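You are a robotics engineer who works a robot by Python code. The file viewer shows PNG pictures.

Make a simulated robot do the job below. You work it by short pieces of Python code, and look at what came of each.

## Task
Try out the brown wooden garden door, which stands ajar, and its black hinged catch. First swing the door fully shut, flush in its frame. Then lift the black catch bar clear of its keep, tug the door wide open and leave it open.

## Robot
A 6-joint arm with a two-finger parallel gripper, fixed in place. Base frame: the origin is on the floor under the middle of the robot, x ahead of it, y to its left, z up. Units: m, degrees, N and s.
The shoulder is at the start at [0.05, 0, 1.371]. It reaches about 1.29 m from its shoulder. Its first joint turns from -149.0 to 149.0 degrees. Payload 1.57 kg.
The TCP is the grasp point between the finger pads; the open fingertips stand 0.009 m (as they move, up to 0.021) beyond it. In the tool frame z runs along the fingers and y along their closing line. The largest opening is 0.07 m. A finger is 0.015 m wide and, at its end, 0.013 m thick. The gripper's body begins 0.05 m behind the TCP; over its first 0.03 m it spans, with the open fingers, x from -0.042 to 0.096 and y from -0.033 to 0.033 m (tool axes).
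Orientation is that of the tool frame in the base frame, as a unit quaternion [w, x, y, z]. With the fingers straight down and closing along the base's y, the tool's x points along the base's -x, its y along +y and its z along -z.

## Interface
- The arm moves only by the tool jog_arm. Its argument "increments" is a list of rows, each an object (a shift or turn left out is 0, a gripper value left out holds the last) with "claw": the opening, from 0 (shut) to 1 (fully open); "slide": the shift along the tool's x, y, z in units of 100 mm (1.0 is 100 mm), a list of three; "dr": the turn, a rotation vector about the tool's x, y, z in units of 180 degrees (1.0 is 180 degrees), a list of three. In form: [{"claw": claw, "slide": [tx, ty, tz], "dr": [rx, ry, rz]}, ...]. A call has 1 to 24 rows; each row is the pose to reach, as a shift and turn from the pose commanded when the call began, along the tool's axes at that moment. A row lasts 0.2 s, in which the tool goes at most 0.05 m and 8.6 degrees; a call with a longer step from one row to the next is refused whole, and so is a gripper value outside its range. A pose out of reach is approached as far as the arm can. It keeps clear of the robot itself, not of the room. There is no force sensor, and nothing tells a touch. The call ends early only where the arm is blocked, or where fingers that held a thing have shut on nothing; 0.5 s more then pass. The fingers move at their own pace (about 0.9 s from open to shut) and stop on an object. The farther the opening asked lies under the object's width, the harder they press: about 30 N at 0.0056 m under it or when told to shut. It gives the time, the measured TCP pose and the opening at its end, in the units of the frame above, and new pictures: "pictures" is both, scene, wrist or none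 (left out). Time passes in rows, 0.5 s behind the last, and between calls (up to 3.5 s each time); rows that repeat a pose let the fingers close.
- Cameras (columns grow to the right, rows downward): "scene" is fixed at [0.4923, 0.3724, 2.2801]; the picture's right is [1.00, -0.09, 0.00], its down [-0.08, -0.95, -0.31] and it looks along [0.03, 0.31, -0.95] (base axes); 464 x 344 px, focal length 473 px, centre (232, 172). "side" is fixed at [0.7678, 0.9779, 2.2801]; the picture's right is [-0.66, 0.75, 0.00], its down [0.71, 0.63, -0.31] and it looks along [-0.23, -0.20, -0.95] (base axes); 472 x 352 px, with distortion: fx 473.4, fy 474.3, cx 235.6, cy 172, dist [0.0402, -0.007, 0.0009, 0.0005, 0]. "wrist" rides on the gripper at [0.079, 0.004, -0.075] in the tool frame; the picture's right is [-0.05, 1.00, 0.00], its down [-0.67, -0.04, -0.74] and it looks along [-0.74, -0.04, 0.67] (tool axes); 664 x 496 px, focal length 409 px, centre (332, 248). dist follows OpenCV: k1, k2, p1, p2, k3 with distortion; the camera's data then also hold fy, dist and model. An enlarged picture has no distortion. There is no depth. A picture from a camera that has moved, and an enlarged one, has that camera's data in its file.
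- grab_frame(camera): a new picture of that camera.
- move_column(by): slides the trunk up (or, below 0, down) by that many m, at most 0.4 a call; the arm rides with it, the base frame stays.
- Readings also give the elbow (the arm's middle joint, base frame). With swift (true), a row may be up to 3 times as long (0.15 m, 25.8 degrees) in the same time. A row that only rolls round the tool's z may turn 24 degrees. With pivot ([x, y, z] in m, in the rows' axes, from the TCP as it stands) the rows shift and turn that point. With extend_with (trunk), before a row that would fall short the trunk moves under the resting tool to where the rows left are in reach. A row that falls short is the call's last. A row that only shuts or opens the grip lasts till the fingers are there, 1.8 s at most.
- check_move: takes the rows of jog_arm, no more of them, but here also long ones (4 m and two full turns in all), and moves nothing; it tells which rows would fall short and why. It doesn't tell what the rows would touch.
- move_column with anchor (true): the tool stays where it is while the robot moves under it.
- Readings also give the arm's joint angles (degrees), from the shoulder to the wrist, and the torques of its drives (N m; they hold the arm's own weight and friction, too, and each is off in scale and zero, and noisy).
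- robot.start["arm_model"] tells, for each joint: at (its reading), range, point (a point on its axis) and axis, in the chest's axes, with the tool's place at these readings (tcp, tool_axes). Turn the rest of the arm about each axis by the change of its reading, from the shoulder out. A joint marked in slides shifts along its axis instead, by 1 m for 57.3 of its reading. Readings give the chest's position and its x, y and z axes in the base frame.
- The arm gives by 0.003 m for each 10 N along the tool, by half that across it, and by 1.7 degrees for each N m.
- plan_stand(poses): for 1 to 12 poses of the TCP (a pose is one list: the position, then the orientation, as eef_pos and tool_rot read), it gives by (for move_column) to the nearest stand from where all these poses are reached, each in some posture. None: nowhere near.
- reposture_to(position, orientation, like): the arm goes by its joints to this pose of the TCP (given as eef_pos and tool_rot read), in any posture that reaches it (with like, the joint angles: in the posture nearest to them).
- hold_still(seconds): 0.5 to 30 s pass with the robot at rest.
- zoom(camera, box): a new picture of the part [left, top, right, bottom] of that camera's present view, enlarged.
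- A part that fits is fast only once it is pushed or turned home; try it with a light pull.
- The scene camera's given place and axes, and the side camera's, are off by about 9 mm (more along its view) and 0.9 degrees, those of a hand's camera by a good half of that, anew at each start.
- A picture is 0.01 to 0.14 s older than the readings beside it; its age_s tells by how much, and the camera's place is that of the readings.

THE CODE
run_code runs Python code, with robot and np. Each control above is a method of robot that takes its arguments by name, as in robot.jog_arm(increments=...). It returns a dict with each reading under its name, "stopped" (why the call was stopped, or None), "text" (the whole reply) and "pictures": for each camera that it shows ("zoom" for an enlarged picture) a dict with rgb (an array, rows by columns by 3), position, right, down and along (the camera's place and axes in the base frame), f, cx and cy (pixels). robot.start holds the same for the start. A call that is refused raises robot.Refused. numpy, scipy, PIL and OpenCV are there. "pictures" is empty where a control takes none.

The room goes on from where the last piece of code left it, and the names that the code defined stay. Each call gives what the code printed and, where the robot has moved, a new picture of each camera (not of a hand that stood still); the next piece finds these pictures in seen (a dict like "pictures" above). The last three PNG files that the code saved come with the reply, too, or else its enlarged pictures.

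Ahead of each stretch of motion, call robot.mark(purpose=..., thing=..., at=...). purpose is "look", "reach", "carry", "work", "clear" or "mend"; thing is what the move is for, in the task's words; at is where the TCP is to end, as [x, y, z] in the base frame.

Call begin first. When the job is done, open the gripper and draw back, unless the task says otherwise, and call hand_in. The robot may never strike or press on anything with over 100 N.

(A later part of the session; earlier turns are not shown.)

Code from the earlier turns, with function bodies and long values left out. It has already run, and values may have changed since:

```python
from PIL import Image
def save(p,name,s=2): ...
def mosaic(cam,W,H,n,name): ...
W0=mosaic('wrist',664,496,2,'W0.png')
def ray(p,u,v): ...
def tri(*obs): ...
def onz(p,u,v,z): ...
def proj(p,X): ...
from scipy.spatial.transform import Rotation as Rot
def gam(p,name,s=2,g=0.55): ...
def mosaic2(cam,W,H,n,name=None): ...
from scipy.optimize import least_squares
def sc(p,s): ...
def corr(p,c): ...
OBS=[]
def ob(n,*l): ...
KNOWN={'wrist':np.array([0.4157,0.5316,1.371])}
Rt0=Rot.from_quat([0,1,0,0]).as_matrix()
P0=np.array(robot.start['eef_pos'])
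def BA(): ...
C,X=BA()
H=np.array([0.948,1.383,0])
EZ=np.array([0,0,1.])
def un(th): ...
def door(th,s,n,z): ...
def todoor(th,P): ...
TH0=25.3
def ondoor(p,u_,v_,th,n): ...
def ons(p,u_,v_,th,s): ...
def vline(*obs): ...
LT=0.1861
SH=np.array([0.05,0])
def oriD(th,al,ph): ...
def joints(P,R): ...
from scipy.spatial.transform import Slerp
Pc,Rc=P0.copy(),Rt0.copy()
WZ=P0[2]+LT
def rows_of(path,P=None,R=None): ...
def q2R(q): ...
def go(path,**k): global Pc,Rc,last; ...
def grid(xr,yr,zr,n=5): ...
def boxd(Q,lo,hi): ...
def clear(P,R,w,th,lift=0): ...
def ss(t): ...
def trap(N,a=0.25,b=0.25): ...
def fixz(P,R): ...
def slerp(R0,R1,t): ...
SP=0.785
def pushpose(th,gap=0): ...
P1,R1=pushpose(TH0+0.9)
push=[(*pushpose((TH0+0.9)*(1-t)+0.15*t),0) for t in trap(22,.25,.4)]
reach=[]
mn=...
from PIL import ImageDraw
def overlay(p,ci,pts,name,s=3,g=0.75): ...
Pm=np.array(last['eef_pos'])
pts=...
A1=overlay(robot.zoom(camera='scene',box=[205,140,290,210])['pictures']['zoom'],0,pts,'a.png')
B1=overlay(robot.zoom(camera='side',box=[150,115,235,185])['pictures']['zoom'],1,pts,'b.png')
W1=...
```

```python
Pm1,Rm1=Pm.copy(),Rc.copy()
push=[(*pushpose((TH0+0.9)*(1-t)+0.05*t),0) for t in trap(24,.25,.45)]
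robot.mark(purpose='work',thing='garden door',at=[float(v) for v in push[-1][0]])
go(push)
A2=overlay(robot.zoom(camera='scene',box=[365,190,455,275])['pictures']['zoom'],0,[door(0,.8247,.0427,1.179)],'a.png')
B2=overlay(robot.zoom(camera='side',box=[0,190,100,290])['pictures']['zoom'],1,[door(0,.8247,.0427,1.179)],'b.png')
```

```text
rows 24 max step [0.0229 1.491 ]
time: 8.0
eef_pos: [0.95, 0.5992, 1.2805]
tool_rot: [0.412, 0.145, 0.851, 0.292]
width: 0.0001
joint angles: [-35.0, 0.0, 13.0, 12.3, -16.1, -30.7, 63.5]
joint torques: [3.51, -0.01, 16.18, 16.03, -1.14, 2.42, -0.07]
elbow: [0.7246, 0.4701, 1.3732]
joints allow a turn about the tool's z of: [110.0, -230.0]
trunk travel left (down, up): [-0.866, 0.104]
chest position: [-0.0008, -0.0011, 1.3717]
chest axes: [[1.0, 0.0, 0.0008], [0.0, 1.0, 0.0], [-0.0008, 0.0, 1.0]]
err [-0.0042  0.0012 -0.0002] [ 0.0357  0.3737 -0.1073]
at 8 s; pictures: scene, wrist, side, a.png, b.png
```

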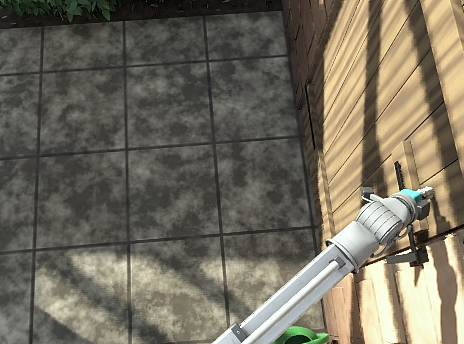

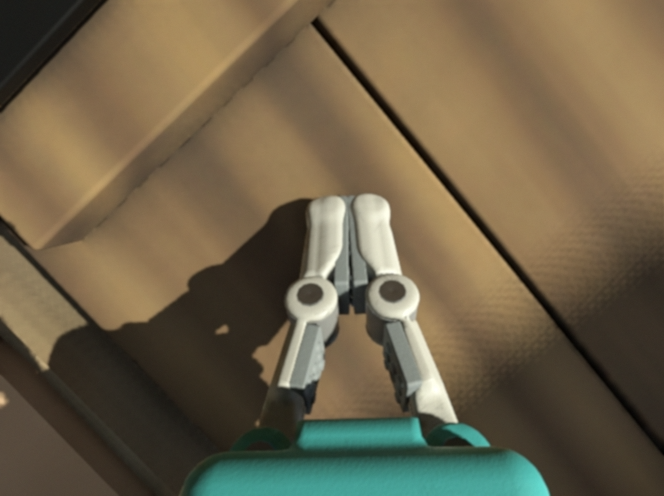

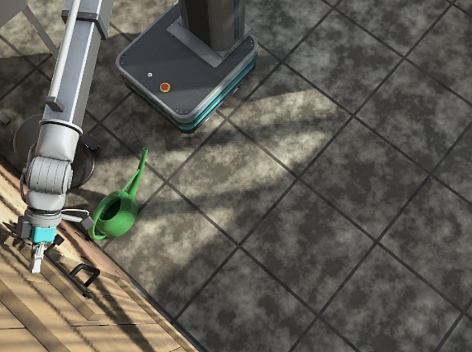

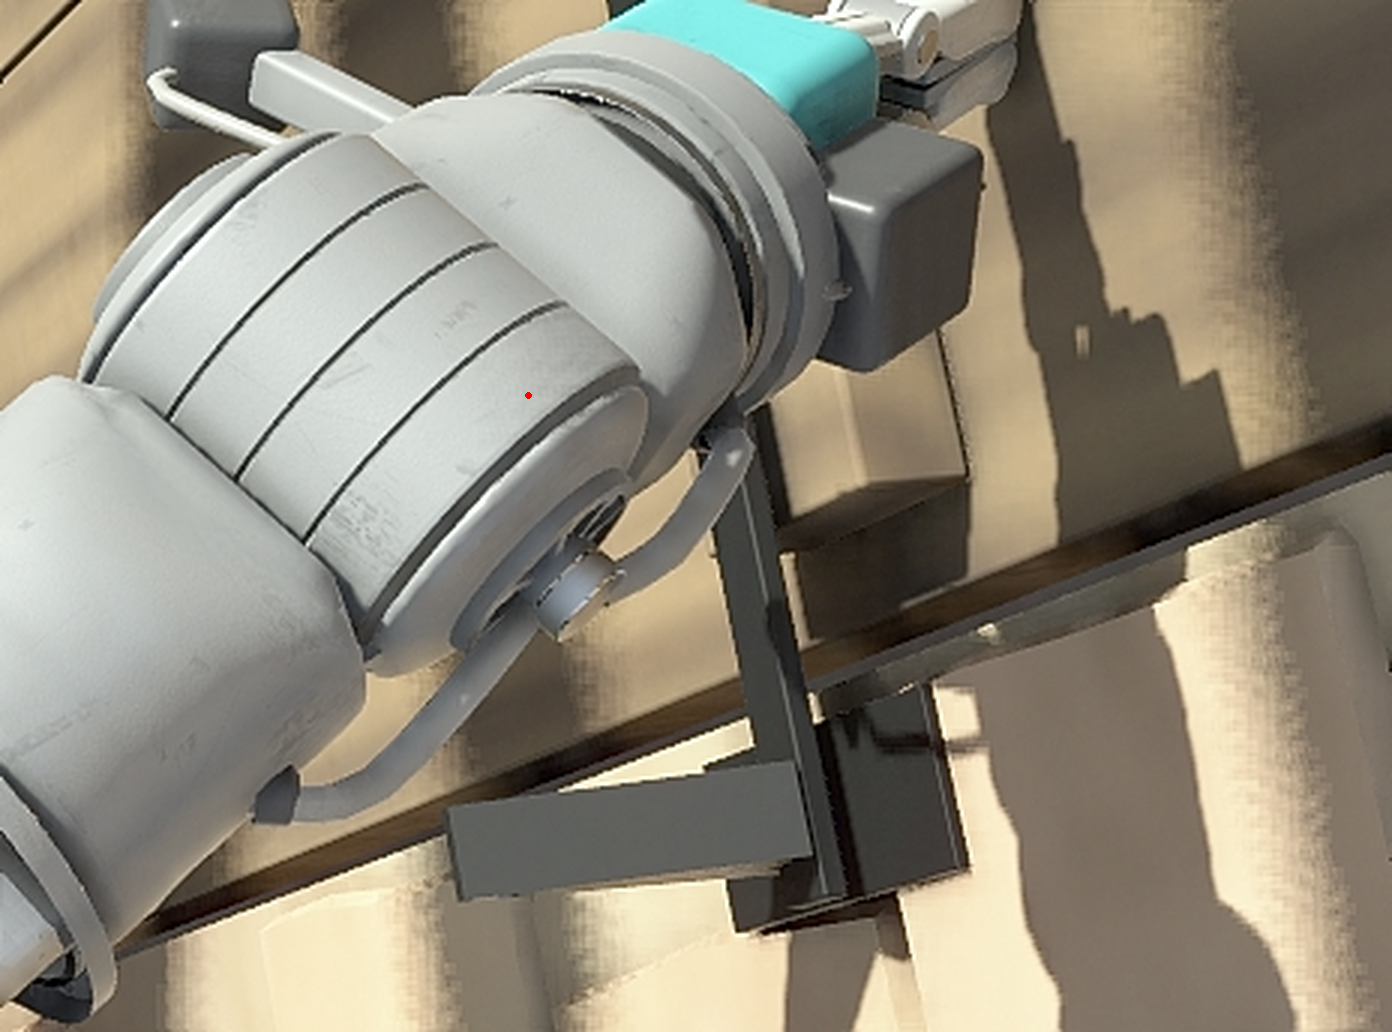

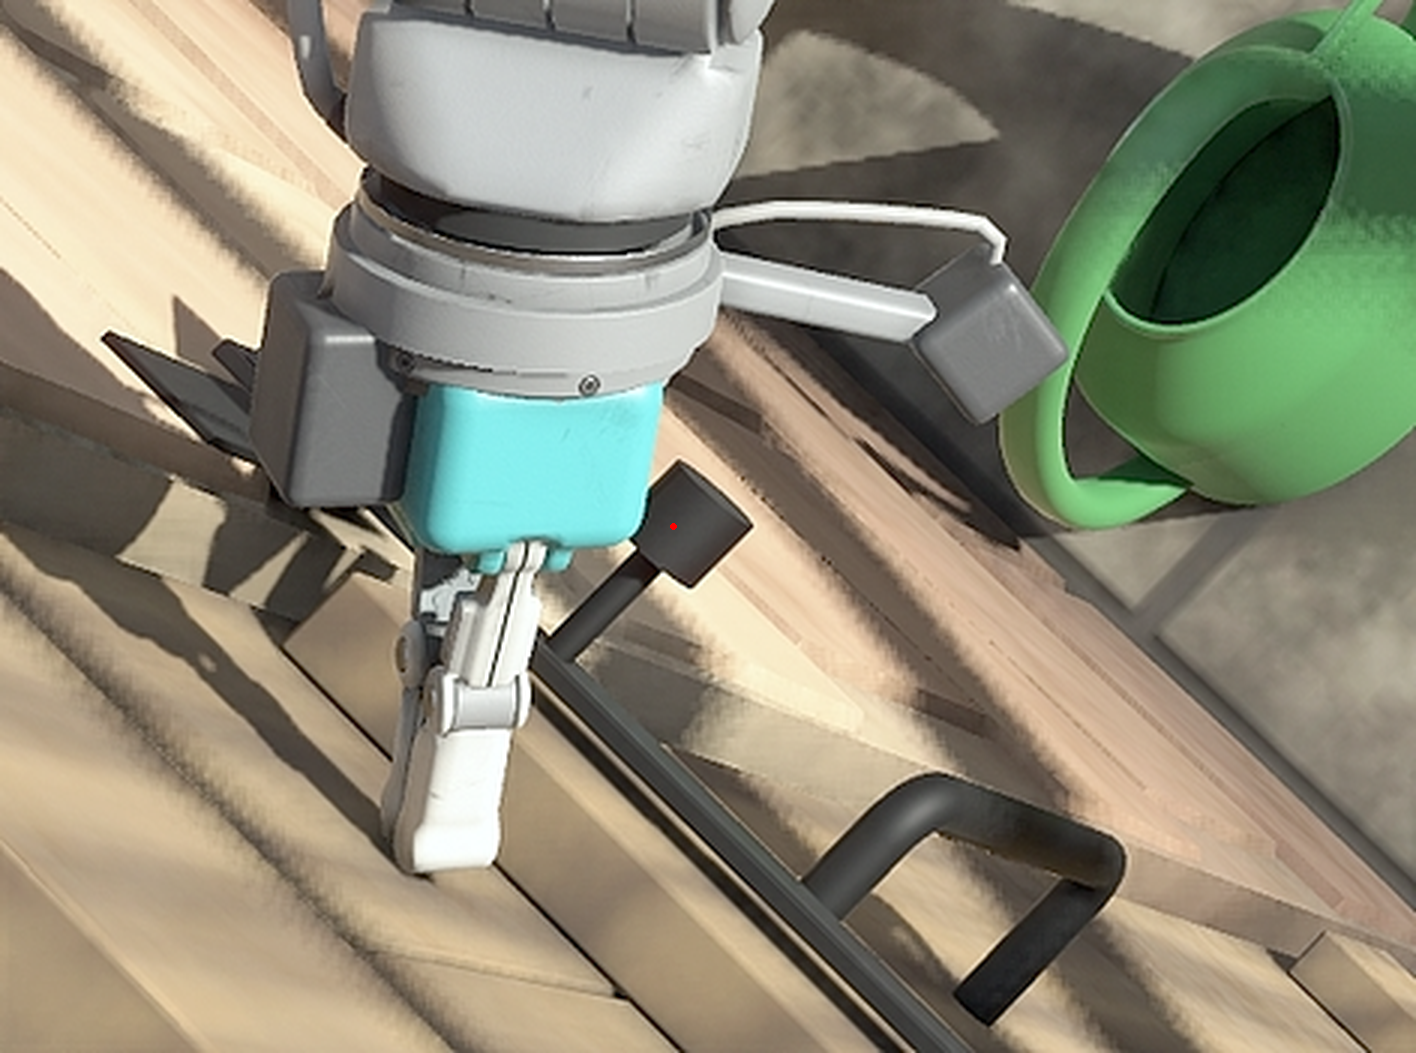

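```python
Pm2=np.array(last['eef_pos']);Rm2=q2R(last['tool_rot']);W2=sc(seen['wrist'],2)
S2=mosaic2('scene',464,344,4,'S2.png')
A2b=overlay(robot.zoom(camera='scene',box=[370,150,450,210])['pictures']['zoom'],0,[],'a.png')
B2b=overlay(robot.zoom(camera='side',box=[40,250,120,310])['pictures']['zoom'],1,[],'b.png')
```

```text
at 8 s; pictures: S2.png, a.png, b.png
```

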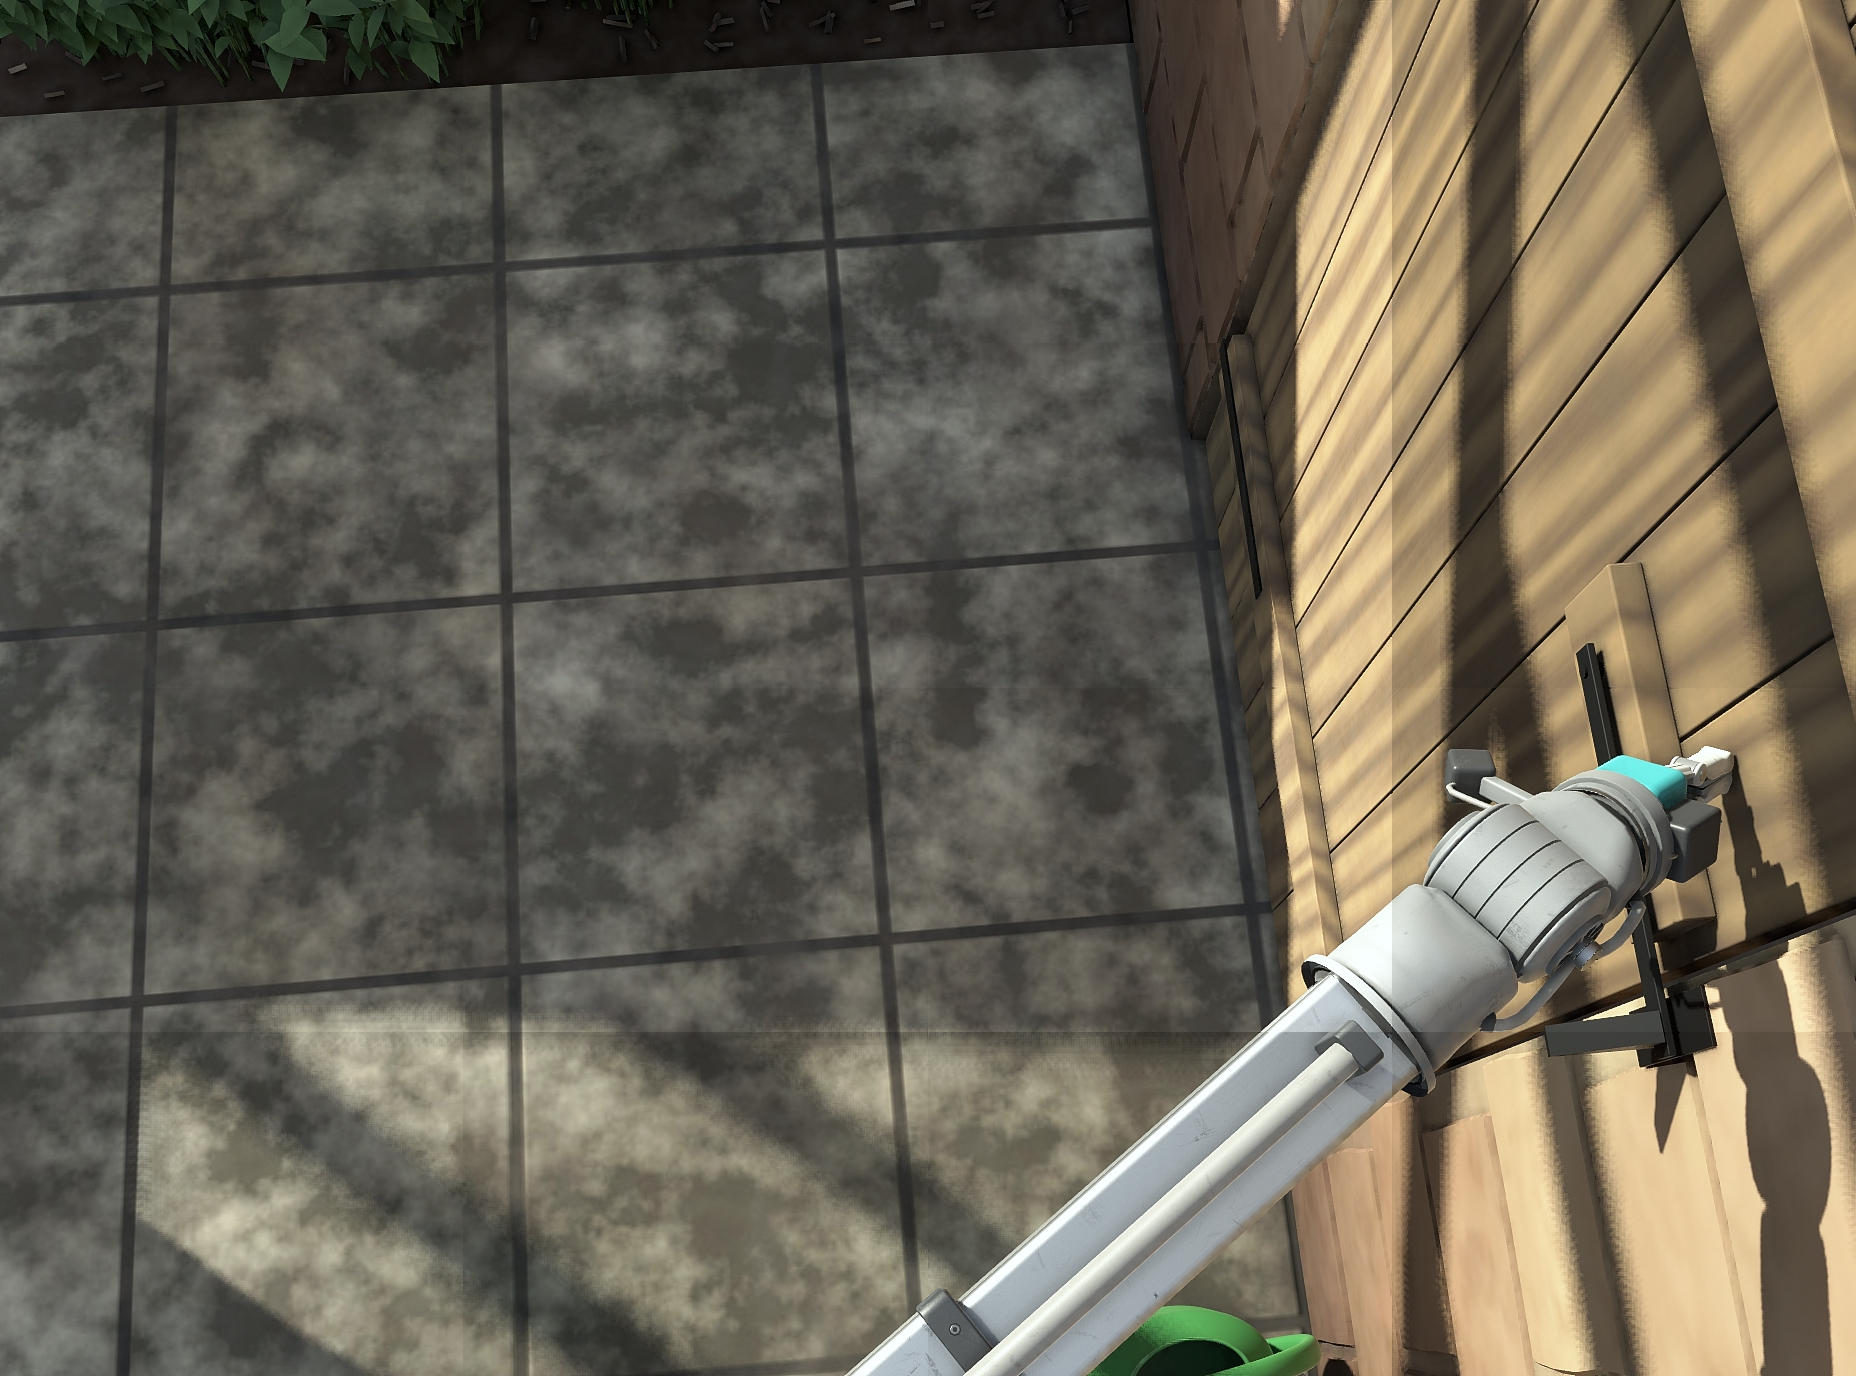

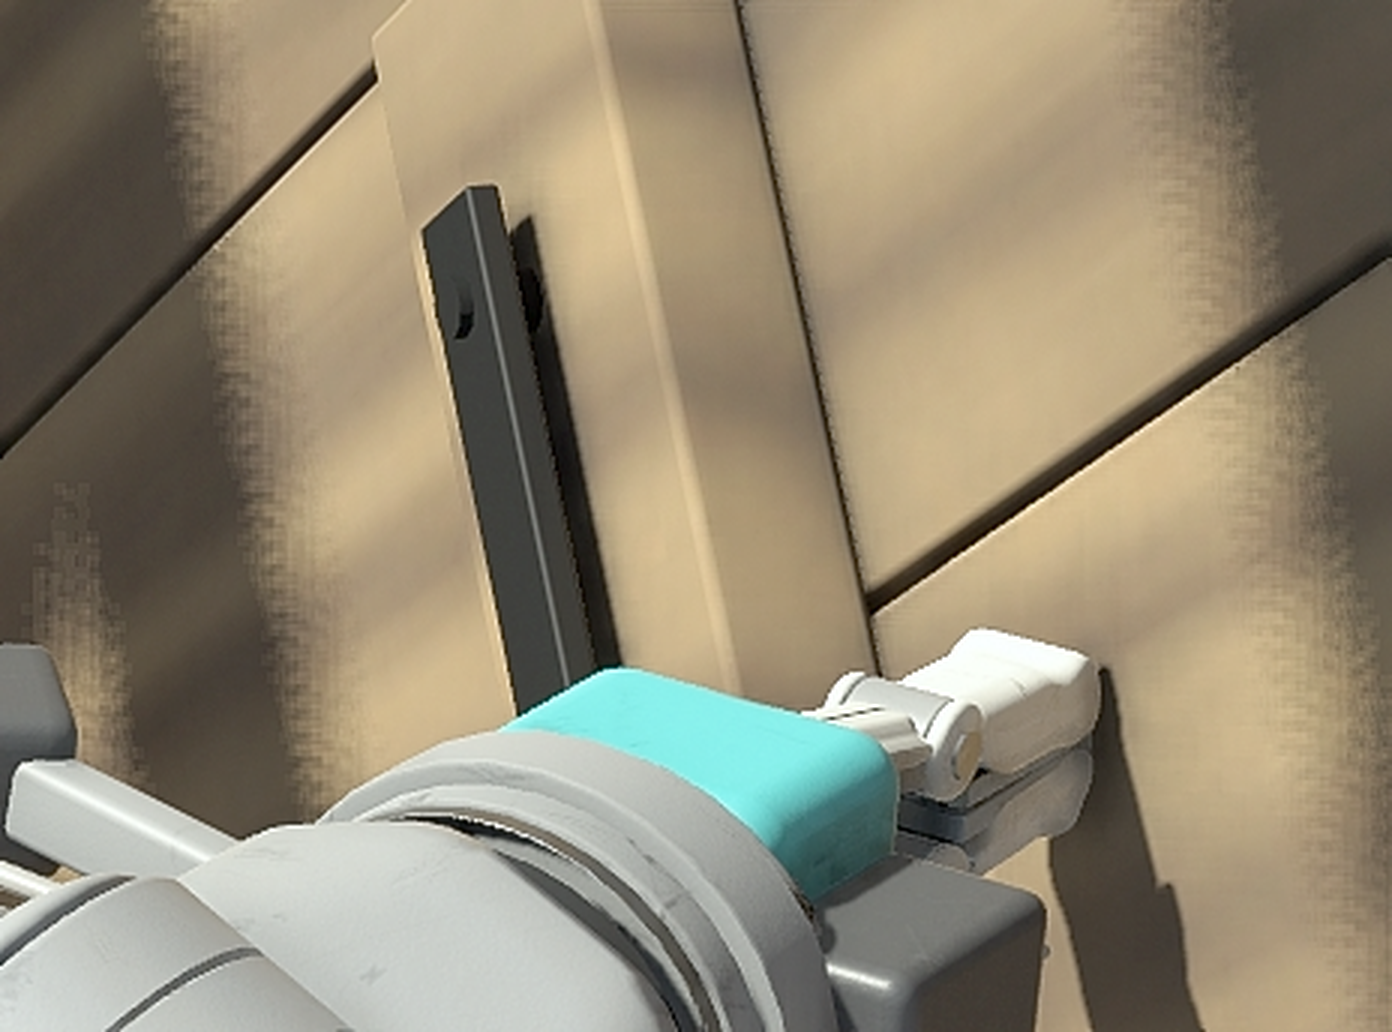

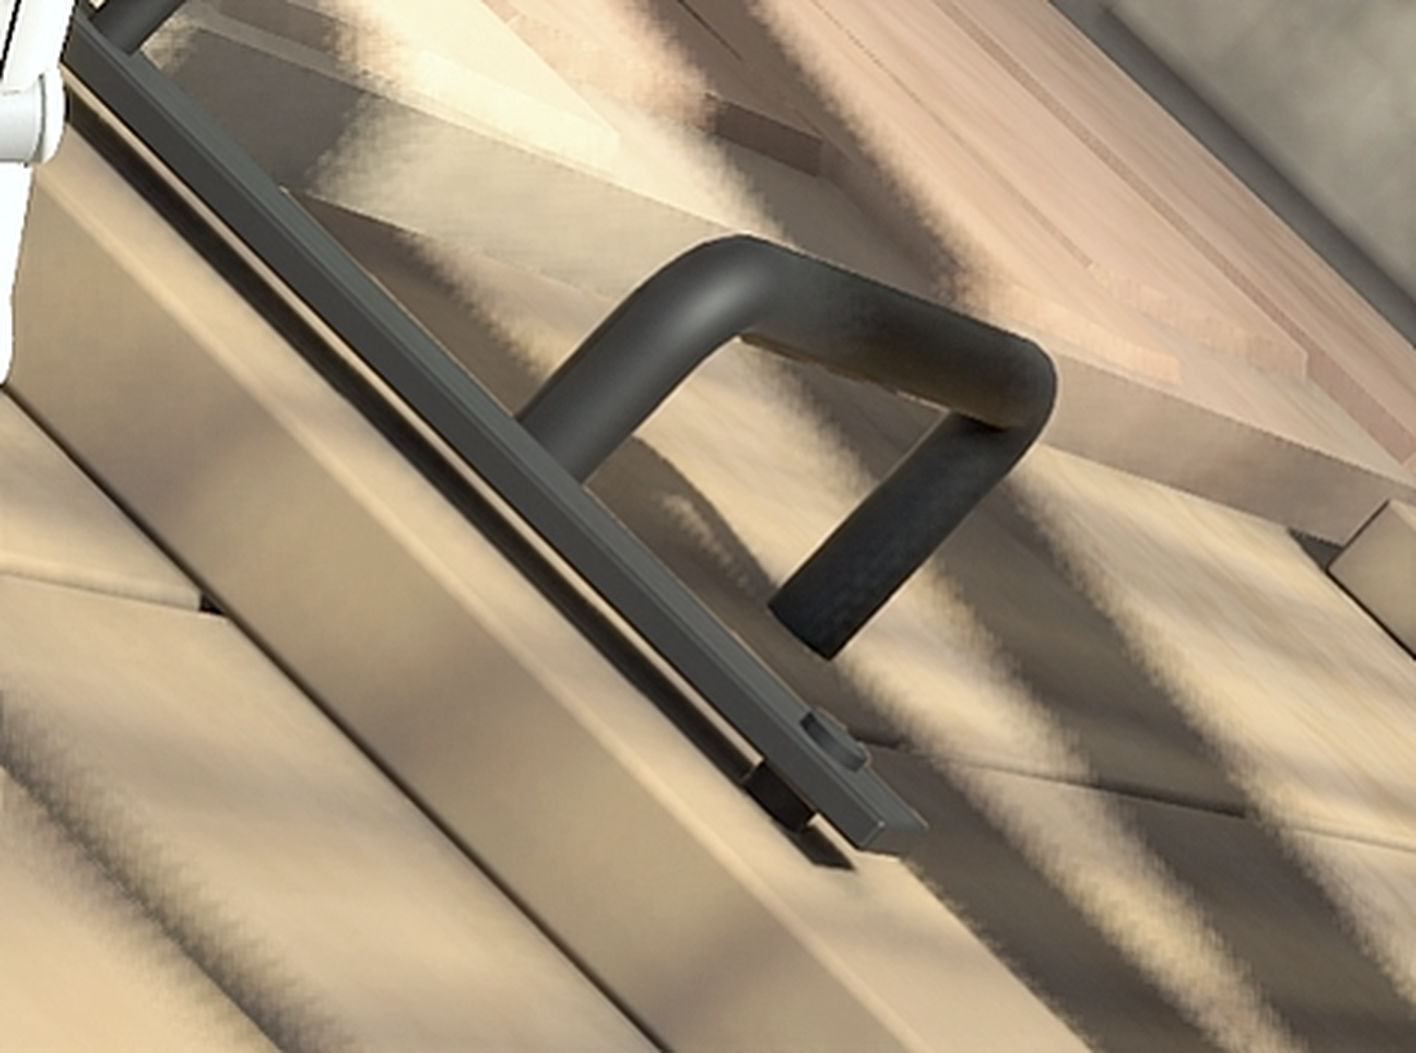

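```python
ob('tip2',(0,A2,835,895,3),(1,B2,222,345,3))
ob('tail2',(0,A2b,483,186,3),(1,B2b,872,836,3))
ob('pivot2',(0,A2b,450,310,4),(1,B2b,841,737,4))
ob('gap2',(0,A2b,870,606,4),(1,B2b,215,606,5),(2,W2,631,43,4))
EXTRA=[] # (ajar name, pose index, cam, pic,u,v,sig)
EXTRA+=[('knob',1,1,B2,687,524,2)]
TOOL=[(Pm1,Rm1,(-1,1),0,A1,955,479),(Pm1,Rm1,(-1,-1),0,A1,914,589),(Pm1,Rm1,(-1,1),1,B1,505,683),(Pm1,Rm1,(-1,-1),1,B1,484,627),
      (Pm1,Rm1,(1,-1),2,W1,619,588),(Pm1,Rm1,(1,1),2,W1,785,582),(Pm2,Rm2,(-1,1),0,A2b,965,756),(Pm2,Rm2,(-1,-1),1,B2,402,655)]
def rotH(P,Hh,dth):return Hh+Rot.from_rotvec([0,0,np.radians(dth)]).apply(P-Hh)
def BA2():
    names=sorted({o[0] for o in OBS})
    X0=[tri(*[(corr(o[2],C[o[1]]),o[3],o[4]) for o in OBS if o[0]==n])[0] if n not in KNOWN else KNOWN[n] for n in names]
    def res(x):
        Cc=x[:18].reshape(3,6);g=x[18:28];X=dict(zip(names,x[28:].reshape(-1,3)));r=[]
        for i,k in enumerate([1,1,0.55]):
            r+=list(Cc[i,:3]/(k*np.array([.005,.005,.009])))+list(Cc[i,3:]/(k*np.radians(.55)))
        for n,cam,p,u,v,s in OBS:r+=list((proj(corr(p,Cc[cam]),X[n])-[u,v])/s)
        for n in names:
            if n[0]=='f':r.append(X[n][2]/0.002)
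            if n in KNOWN:r+=list((X[n]-KNOWN[n])/0.002)
        w=corr(W0,Cc[2])
        for t,uv in [([g[0],-.0349,g[1]],(452,457)),([g[0],.0349,g[1]],(947,435)),([-g[0],-.0349,g[1]],(477,527)),([-g[0],.0349,g[1]],(927,507)),([g[2],-g[3],g[4]],(304,681)),([g[2],g[3],g[4]],(1122,652))]:
            r+=list((proj(w,P0+Rt0@t)-uv)/5)
        r+=[(g[0]-.007)/.001,(g[1]-.008)/.0015,(g[2]-.009)/.003]
        for P,R,sg,cam,p,u,v in TOOL:r+=list((proj(corr(p,Cc[cam]),P+R@[sg[0]*g[2],sg[1]*g[5],g[6]])-[u,v])/4)
        r+=list((X['pl+']-X['plb+'])[:2]/0.0003)
        Hh=np.array([g[7],g[8],0])
        for n in['tip','tail','pivot']:r+=list((rotH(X[n],Hh,g[9])-X[n+'2'])/0.0002)
        r+=list((proj(corr(B2,Cc[1]),rotH(X['knob'],Hh,g[9]))-[687,524])/2)
        r+=list((proj(corr(W1,Cc[2]),rotH(X['gap2'],Hh,-g[9]))-[592,141])/5)
        return np.array(r)
    s=least_squares(res,np.r_[C.ravel(),[.0075,.009,.009,.045,-.028,.01,-.018,.948,1.383,25.3],np.ravel(X0)],x_scale=0.01)
    sd=np.sqrt(np.diag(np.linalg.inv(s.jac.T@s.jac)))
    print('cost',s.cost,len(s.fun)-len(s.x),'g',s.x[18:28],sd[18:28])
    return s.x[:18].reshape(3,6),dict(zip(names,s.x[28:].reshape(-1,3))),s.x[18:28]
C,X,g=BA2();print(C[:,:3],np.degrees(C[:,3:]))
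H=np.array([g[7],g[8],0]);KN=rotH(X['knob'],H,g[9])
for k in['tip2','tail2','pivot2','gap2','ktip+','ktop+','ktop-','pl+','fwall']:print(k,X[k],todoor(0,X[k]))
print('knob',KN,todoor(0,KN));d=X['tail2']-X['tip2'];print(np.degrees(np.arctan2(d[0],d[1])))
S2c=corr(S2,C[0]);print('jamb',onz(S2c,1191,438,0),'strap end',ondoor(S2c,1224,345,0,-0.003))
Bc=corr(B2,C[1]);cs=[onz(Bc,*uv,KN[2]) for uv in[(681,461),(752,524),(693,587)]];print('dia,len',np.linalg.norm(cs[0]-cs[1]),np.linalg.norm(cs[2]-cs[1]))
Ab=corr(A2b,C[0]);nb=todoor(0,X['tail2'])[1]+.0025;print('bar top/bottom',ondoor(Ab,470,187,0,nb),ondoor(Ab,422,233,0,nb))
```

```text
cost 51.612355086307744 88 g [ 0.0075  0.0072  0.0087  0.045  -0.029   0.0099 -0.0198  0.9405  1.3846
 24.967 ] [0.0005 0.001  0.0007 0.0008 0.0012 0.0003 0.0012 0.0018 0.0062 0.1953]
[[-0.0045  0.0001 -0.0053]
 [ 0.0014  0.0003  0.0123]
 [-0.0062 -0.0044 -0.0077]] [[-0.4383  0.6684 -0.3361]
 [-0.6512  0.1554 -0.1068]
 [ 0.5658  0.3711  0.4112]]
tip2 [0.9392 0.4585 1.1898] [0.9261 0.0013 1.1898]
tail2 [0.9394 0.7094 1.1903] [0.6753 0.0011 1.1903]
pivot2 [0.9353 0.6947 1.1801] [0.69   0.0052 1.1801]
gap2 [0.9684 0.6362 1.2215] [ 0.7484 -0.0279  1.2215]
ktip+ [0.8793 0.4839 1.1578] [0.9007 0.0612 1.1578]
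ktop+ [0.9354 0.4842 1.1926] [0.9004 0.0051 1.1926]
ktop- [0.9353 0.466  1.1923] [0.9186 0.0052 1.1923]
pl+ [0.9462 0.4919 1.23  ] [ 0.8927 -0.0057  1.23  ]
fwall [0.9555 0.5029 0.0004] [ 0.8817 -0.015   0.0004]
knob [0.8997 0.56   1.1807] [0.8246 0.0408 1.1807]
0.039349643752009084
jamb [0.9549 1.4038 0.    ] strap end [ 0.0094 -0.003   0.316 ]
dia,len 0.021818926712893857 0.017748024711535304
bar top/bottom [0.6757 0.0036 1.1918] [0.6759 0.0036 1.1715]
at 8 s; pictures: none, as the robot has not moved
```

```python
def clear(P,R,w,th,lift=0,skip=()):
    tipz=0.020-0.012*(w/0.07)**2
    fing=np.vstack([grid((-.008,.008),(s*w/2,s*(w/2+.014)),(-.02,tipz)) for s in(1,-1)]+[grid((-.009,.009),(s*(w/2+.003),s*(w/2+.017)),(tipz-.045,tipz-.031)) for s in(1,-1)])
    an=np.linspace(0,2*np.pi,25)
    ring=np.vstack([np.c_[.04*np.cos(an),.04*np.sin(an),np.full(25,z)] for z in np.linspace(-.15,-.08,6)])
    body=np.vstack([grid((-.02,.02),(-.033,.033),(-.085,-.05)),grid((-.043,0),(-.02,.02),(-.09,-.05)),grid((.03,.105),(-.02,.025),(-.11,-.055)),ring])
    W=P-LT*R[:,2];a=np.r_[W[:2]-SH,0];a/=np.linalg.norm(a)
    parts={'fing':(P+fing@R.T,0),'body':(P+body@R.T,0),'wrist':(W[None],.06),'arm':(W-np.outer(np.linspace(0,.6,31),a),.05)}
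    u,n=un(th);out={}
    for k,(Q,rad) in parts.items():
        D=np.c_[(Q-H)@u,(Q-H)@n,Q[:,2]];Db=D.copy();Db[:,2]-=lift*(D[:,0]-.69)/.1346
        e={'plank':boxd(D,(0,-.051,0),(.872,-.028,1.81)),'ledge':boxd(D,(.63,-.03,1.14),(.856,-.006,1.222)),'topledge':boxd(D,(0,-.03,1.47),(.856,-.006,1.55)),
           'bar':boxd(Db,(.67,-.002,1.171),(.927,.004,1.192)),'handle':boxd(D,(.765,-.03,.91),(.782,.032,1.1)),
           'knob':np.hypot(np.maximum(0,np.hypot(D[:,0]-.8246,D[:,2]-1.181-lift)-.011),np.maximum(0,np.abs(D[:,1]-.0408)-.009)),
           'wall':boxd(Q,(.944,-1,0),(1.2,.503,2)),'keep':np.maximum(boxd(Q,(.879,.465,1.152),(.95,.485,1.193)),((Q[:,2]-1.158)-(Q[:,0]-.879)*.62)*.85)}
        m=min([j for j in e if j not in skip],key=lambda j:e[j].min());out[k]=(m,round(float(e[m].min()-rad),3))
    return out
AL,PH=75,40
RG=oriD(0,AL,PH);PG=KN-0.002*RG[:,2]
PRE=PG+0.03*un(0)[1];PUP=fixz(PRE,RG);DCOL=PRE[2]-PUP[2];print('col',DCOL)
tr=[]
for i,t in enumerate(trap(8,.3,.3)):
    R=slerp(Rc,RG,t);tp=1-(1-t)**1.5;P=fixz(Pc+(PUP-Pc)*np.array([tp,t,t]),R);c=0.72*np.clip((i-1)/4,0,1)
    tr.append((P,R,c));print(P,joints(P,R),clear(P,R,c*.07,0))
for f in(.5,1):print(clear(PUP+f*DCOL*EZ,RG,.05,0))
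for f in(.5,1):print(clear(PRE+f*(PG-PRE),RG,.05,0),clear(PRE+f*(PG-PRE),RG,.05,0,skip=['knob'])['fing'])
print(robot.check_move(increments=rows_of(tr))['text'])
arc=[]
for th in[0,3,6,12,20,30,40,50,60,65,67,68,69]:
    R=oriD(th,AL,PH);P=rotH(PG,H,-th)+.02*EZ;print(th,joints(P,R),clear(P,R,.022,th,.02,['knob']));arc.append((fixz(P,R),R,None))
print(robot.check_move(increments=rows_of(arc))['text'])
```

```text
col -0.0735414701603514
[0.9495 0.5965 1.2787] [-34.6886   0.9189   1.371  -13.0561 -30.5947  60.7999] {'fing': ('plank', 0.0), 'body': ('plank', 0.03), 'wrist': ('wall', 0.08), 'arm': ('wall', 0.09)}
[0.9359 0.5921 1.2733] [-34.1524   0.9074   1.371   -4.2987 -31.7845  53.778 ] {'fing': ('plank', 0.012), 'body': ('wall', 0.035), 'wrist': ('wall', 0.083), 'arm': ('wall', 0.093)}
[0.9167 0.5853 1.2661] [-33.224    0.8927   1.371    8.0042 -34.6845  44.1229] {'fing': ('ledge', 0.026), 'body': ('wall', 0.035), 'wrist': ('wall', 0.087), 'arm': ('wall', 0.097)}
[0.8992 0.5782 1.2606] [-32.1506   0.8817   1.371   18.8263 -38.8196  36.0114] {'fing': ('ledge', 0.032), 'body': ('wall', 0.039), 'wrist': ('wall', 0.087), 'arm': ('wall', 0.097)}
[0.8847 0.5712 1.257 ] [-30.9781   0.8754   1.371   27.785  -43.8403  29.7595] {'fing': ('knob', 0.029), 'body': ('wall', 0.044), 'wrist': ('wall', 0.083), 'arm': ('wall', 0.093)}
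[0.8741 0.5644 1.2553] [-29.76     0.8742   1.371   34.9654 -49.3202  25.2183] {'fing': ('knob', 0.03), 'body': ('wall', 0.047), 'wrist': ('wall', 0.075), 'arm': ('wall', 0.085)}
[0.8698 0.56   1.2553] [-28.9203   0.8767   1.371   38.9903 -53.122   22.9208] {'fing': ('knob', 0.031), 'body': ('wall', 0.047), 'wrist': ('wall', 0.067), 'arm': ('wall', 0.077)}
[0.8692 0.5585 1.2555] [-28.6225   0.8784   1.371   40.2454 -54.4333  22.2433] {'fing': ('knob', 0.032), 'body': ('wall', 0.046), 'wrist': ('wall', 0.063), 'arm': ('wall', 0.073)}
{'fing': ('knob', 0.011), 'body': ('wall', 0.046), 'wrist': ('wall', 0.063), 'arm': ('wall', 0.073)}
{'fing': ('knob', 0.019), 'body': ('keep', 0.03), 'wrist': ('wall', 0.063), 'arm': ('wall', 0.073)}
{'fing': ('knob', 0.014), 'body': ('keep', 0.022), 'wrist': ('wall', 0.048), 'arm': ('wall', 0.058)} ('keep', 0.022)
{'fing': ('knob', 0.014), 'body': ('keep', 0.014), 'wrist': ('wall', 0.033), 'arm': ('wall', 0.043)} ('keep', 0.022)
rows 8 max step [0.0216 6.9372]
every row is in reach
0 [-27.7125   0.9048   1.3175  40.735  -55.0243  21.3955] {'fing': ('bar', 0.025), 'body': ('bar', 0.01), 'wrist': ('wall', 0.033), 'arm': ('wall', 0.043)}
3 [-29.618    0.8636   1.3175  37.9219 -51.9132  26.1178] {'fing': ('bar', 0.025), 'body': ('bar', 0.01), 'wrist': ('bar', 0.066), 'arm': ('bar', 0.076)}
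6 [-31.8534   0.825    1.3175  34.4185 -48.8206  31.6057] {'fing': ('bar', 0.025), 'body': ('bar', 0.01), 'wrist': ('bar', 0.066), 'arm': ('bar', 0.076)}
12 [-37.3826   0.7584   1.3175  24.6747 -43.0999  45.5693] {'fing': ('bar', 0.025), 'body': ('bar', 0.01), 'wrist': ('bar', 0.066), 'arm': ('bar', 0.076)}
20 [-46.8993   0.6978   1.3175   4.8103 -38.5414  71.6062] {'fing': ('bar', 0.025), 'body': ('bar', 0.01), 'wrist': ('bar', 0.066), 'arm': ('bar', 0.076)}
30 [-60.8888   0.6806   1.3175 -23.5231 -42.6219 108.3539] {'fing': ('bar', 0.025), 'body': ('bar', 0.01), 'wrist': ('bar', 0.066), 'arm': ('bar', 0.076)}
40 [-73.9517   0.7323   1.3175 -40.8523 -55.1694 134.3036] {'fing': ('bar', 0.025), 'body': ('bar', 0.01), 'wrist': ('bar', 0.066), 'arm': ('bar', 0.076)}
50 [-83.5204   0.839    1.3175 -48.3141 -69.0025 150.0492] {'fing': ('bar', 0.025), 'body': ('bar', 0.01), 'wrist': ('bar', 0.066), 'arm': ('bar', 0.069)}
60 [-89.352    0.9802   1.3175 -51.0653 -81.1106 160.6309] {'fing': ('bar', 0.025), 'body': ('bar', 0.01), 'wrist': ('bar', 0.066), 'arm': ('bar', 0.06)}
65 [-91.1268   1.0586   1.3175 -51.5294 -86.4001 164.8908] {'fing': ('bar', 0.025), 'body': ('bar', 0.01), 'wrist': ('bar', 0.066), 'arm': ('bar', 0.056)}
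67 [-91.6626   1.0908   1.3175 -51.6012 -88.3865 166.4686] {'fing': ('bar', 0.025), 'body': ('bar', 0.01), 'wrist': ('bar', 0.066), 'arm': ('bar', 0.055)}
68 [-91.8967   1.1071   1.3175 -51.6163 -89.3538 167.2352] {'fing': ('bar', 0.025), 'body': ('bar', 0.01), 'wrist': ('bar', 0.066), 'arm': ('bar', 0.054)}
69 [-92.1095   1.1235   1.3175 -51.6186 -90.3045 167.9883] {'fing': ('bar', 0.025), 'body': ('bar', 0.01), 'wrist': ('bar', 0.066), 'arm': ('bar', 0.053)}
rows 13 max step [ 0.1442 38.8483]
would fall short: row 1, 7, 8, 10, 13 (row 1: the arm can't take that pose from this posture; short by 0.064 m and 35.0 degrees; no clear posture reaches the last pose from here; with extend_with the robot looks for a place from which the rows are in reach)
at 8 s; pictures: scene, wrist, side
```

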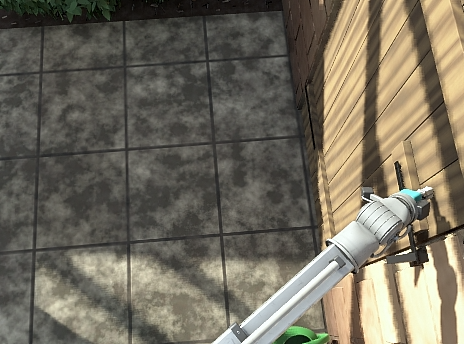

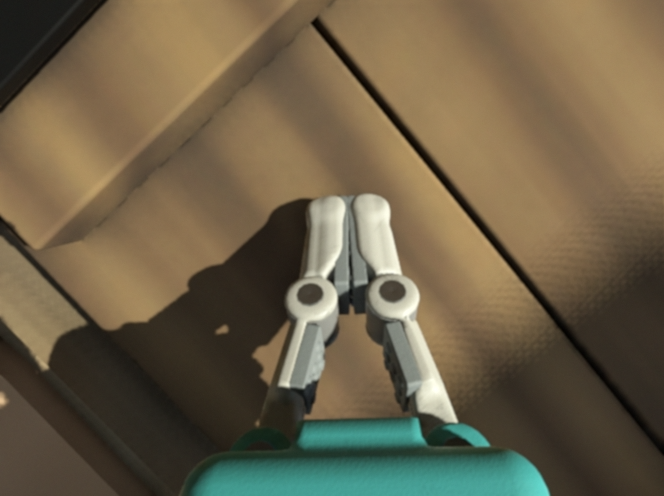

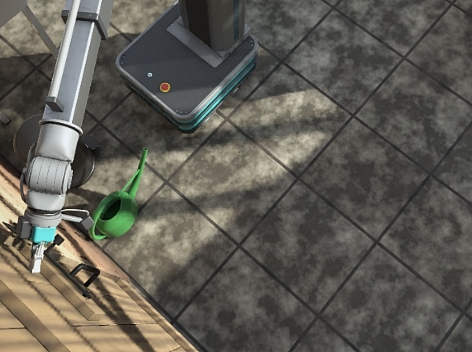

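```python
for ths in ([0,5,10,15,20,25,30,35,40,45,50,55,60,65,67.5],[0,10,20,23,26,29,32,35,38,41,44,50,56,59,62,67.5]):
    arc=[(fixz(rotH(PG,H,-th),oriD(th,AL,PH)),oriD(th,AL,PH),None) for th in ths]
    print(robot.check_move(increments=rows_of(tr+arc))['text'])
```

```text
rows 23 max step [0.0722 6.9372]
would fall short: row 15, 20 (row 15: the arm can't take that pose from this posture; short by 0.013 m and 1.0 degrees; another posture of the arm reaches the last pose; with extend_with the robot looks for a place from which the rows are in reach)
rows 24 max step [ 0.1442 10.    ]
would fall short: row 17, 18, 19, 24 (row 17: the arm can't take that pose from this posture; short by 0.023 m and 2.0 degrees; another posture of the arm reaches the last pose; with extend_with the robot looks for a place from which the rows are in reach)
at 8 s; pictures: scene, wrist, side
```

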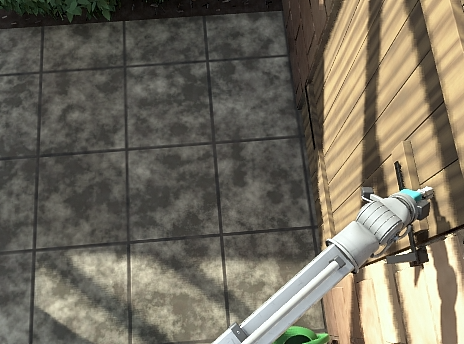

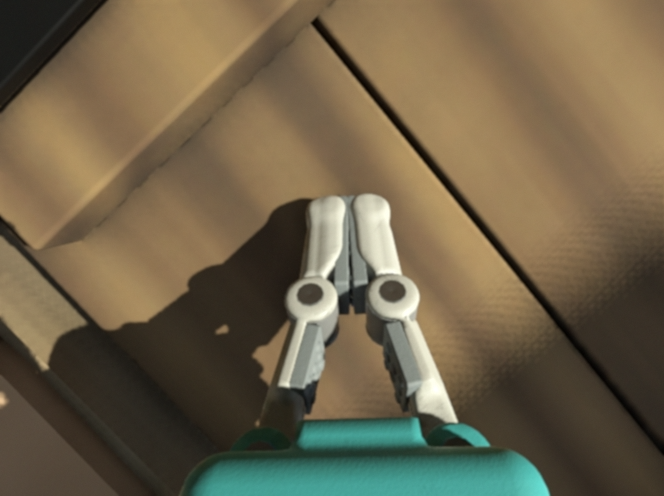

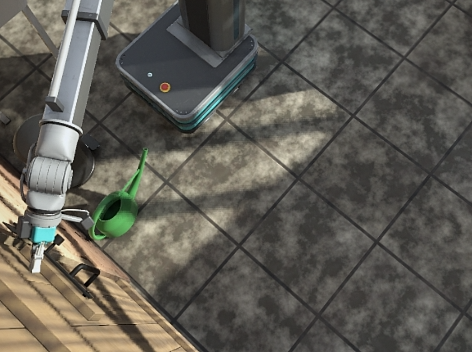

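```python
ths=[0,5,10,15,20,25,30,35,40,45,50,55,60,65,67.5]
for dz in(-.002,-.0015,-.001,-.0005,0,.0005,.001):
    arc=[(fixz(rotH(PG,H,-th),oriD(th,AL,PH))+dz*EZ,oriD(th,AL,PH),None) for th in ths]
    print(dz,robot.check_move(increments=rows_of([(p+dz*EZ,r,c) for p,r,c in tr]+arc))['text'][:150])
```

```text
rows 23 max step [0.0722 6.9372]
-0.002 would fall short: row 10 (row 10: the arm can't take that pose from this posture; short by 0.049 m and 4.0 degrees; no clear posture reaches the last 
rows 23 max step [0.0722 6.9372]
-0.0015 every row is in reach
rows 23 max step [0.0722 6.9372]
-0.001 every row is in reach
rows 23 max step [0.0722 6.9372]
-0.0005 every row is in reach
rows 23 max step [0.0722 6.9372]
0 would fall short: row 15, 20 (row 15: the arm can't take that pose from this posture; short by 0.013 m and 1.0 degrees; another posture of the arm rea
rows 23 max step [0.0722 6.9372]
0.0005 would fall short: row 15, 16, 17, 20, 21 (row 15: the arm can't take that pose from this posture; short by 0.025 m and 2.0 degrees; another posture of
rows 23 max step [0.0722 6.9372]
0.001 would fall short: row 14, 15, 16, 17, 18, 20, 21, 22 (row 14: the arm can't take that pose from this posture; short by 0.012 m and 1.0 degrees; anothe
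at 8 s; pictures: scene, wrist, side
```

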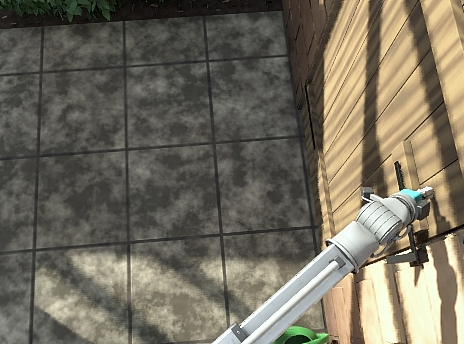

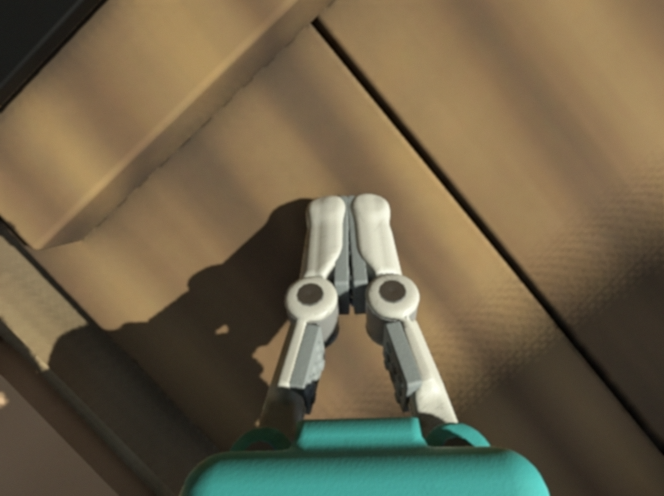

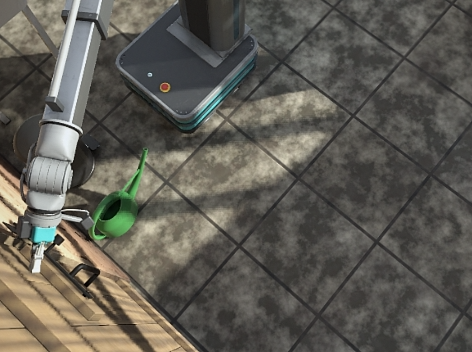

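```python
WZ-=0.001
tr=[(fixz(p,r),r,c) for p,r,c in tr]
robot.mark(purpose='reach',thing='black catch bar',at=[float(v) for v in PG])
go(tr)
dcol=float(PRE[2]-last['eef_pos'][2]);print(dcol)
def col(d):
    global Pc,WZ,last
    last=robot.move_column(by=float(d));Pc=Pc+d*EZ;WZ+=d;print(last['text']);print('err',np.array(last['eef_pos'])-Pc)
if last['stopped'] is None and np.linalg.norm(np.array(last['eef_pos'])-Pc)<0.006: col(dcol)
Pm=np.array(last['eef_pos'])
A4=overlay(robot.zoom(camera='scene',box=[345,190,445,280])['pictures']['zoom'],0,[KN,Pm],'a.png')
B4=overlay(robot.zoom(camera='side',box=[0,190,100,270])['pictures']['zoom'],1,[KN,Pm],'b.png')
an=np.linspace(0,2*np.pi,17)
W4=overlay(robot.grab_frame(camera='wrist')['pictures']['wrist'],2,[KN+[-.009,.011*np.cos(a),.011*np.sin(a)] for a in an],'w.png',2)
```

```text
rows 8 max step [0.0216 6.9372]
time: 9.9
eef_pos: [0.8701, 0.5583, 1.255]
tool_rot: [0.119, 0.055, 0.899, 0.417]
width: 0.0504
joint angles: [-28.7, 0.0, 11.7, 11.1, 40.0, -54.4, 22.4]
joint torques: [-0.13, 0.0, -0.4, -0.58, 1.03, 0.44, -0.01]
elbow: [0.7325, 0.3767, 1.371]
joints allow a turn about the tool's z of: [150.0, -190.0]
trunk travel left (down, up): [-0.866, 0.104]
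chest position: [0.0011, -0.0001, 1.3724]
chest axes: [[1.0, 0.0, -0.0001], [0.0, 1.0, 0.0], [0.0001, 0.0, 1.0]]
err [ 0.0009 -0.0002  0.0005] [-0.2344 -0.0615 -0.0413]
-0.07308819713641412
time: 11.3
eef_pos: [0.8702, 0.5592, 1.1835]
tool_rot: [0.12, 0.055, 0.899, 0.418]
width: 0.0504
joint angles: [-28.7, 0.0, 11.7, 11.1, 40.0, -54.3, 22.3]
joint torques: [0.04, -0.03, 0.32, 0.54, 0.82, 0.49, 0.04]
elbow: [0.7354, 0.3739, 1.2982]
trunk travel left (down, up): [-0.793, 0.177]
chest position: [-0.0004, 0.0003, 1.2984]
chest axes: [[1.0, 0.0, 0.0], [0.0, 1.0, 0.0], [0.0, 0.0, 1.0]]
err [0.001  0.0007 0.0021]
at 11 s; pictures: scene, wrist, side, a.png, b.png, w.png
```

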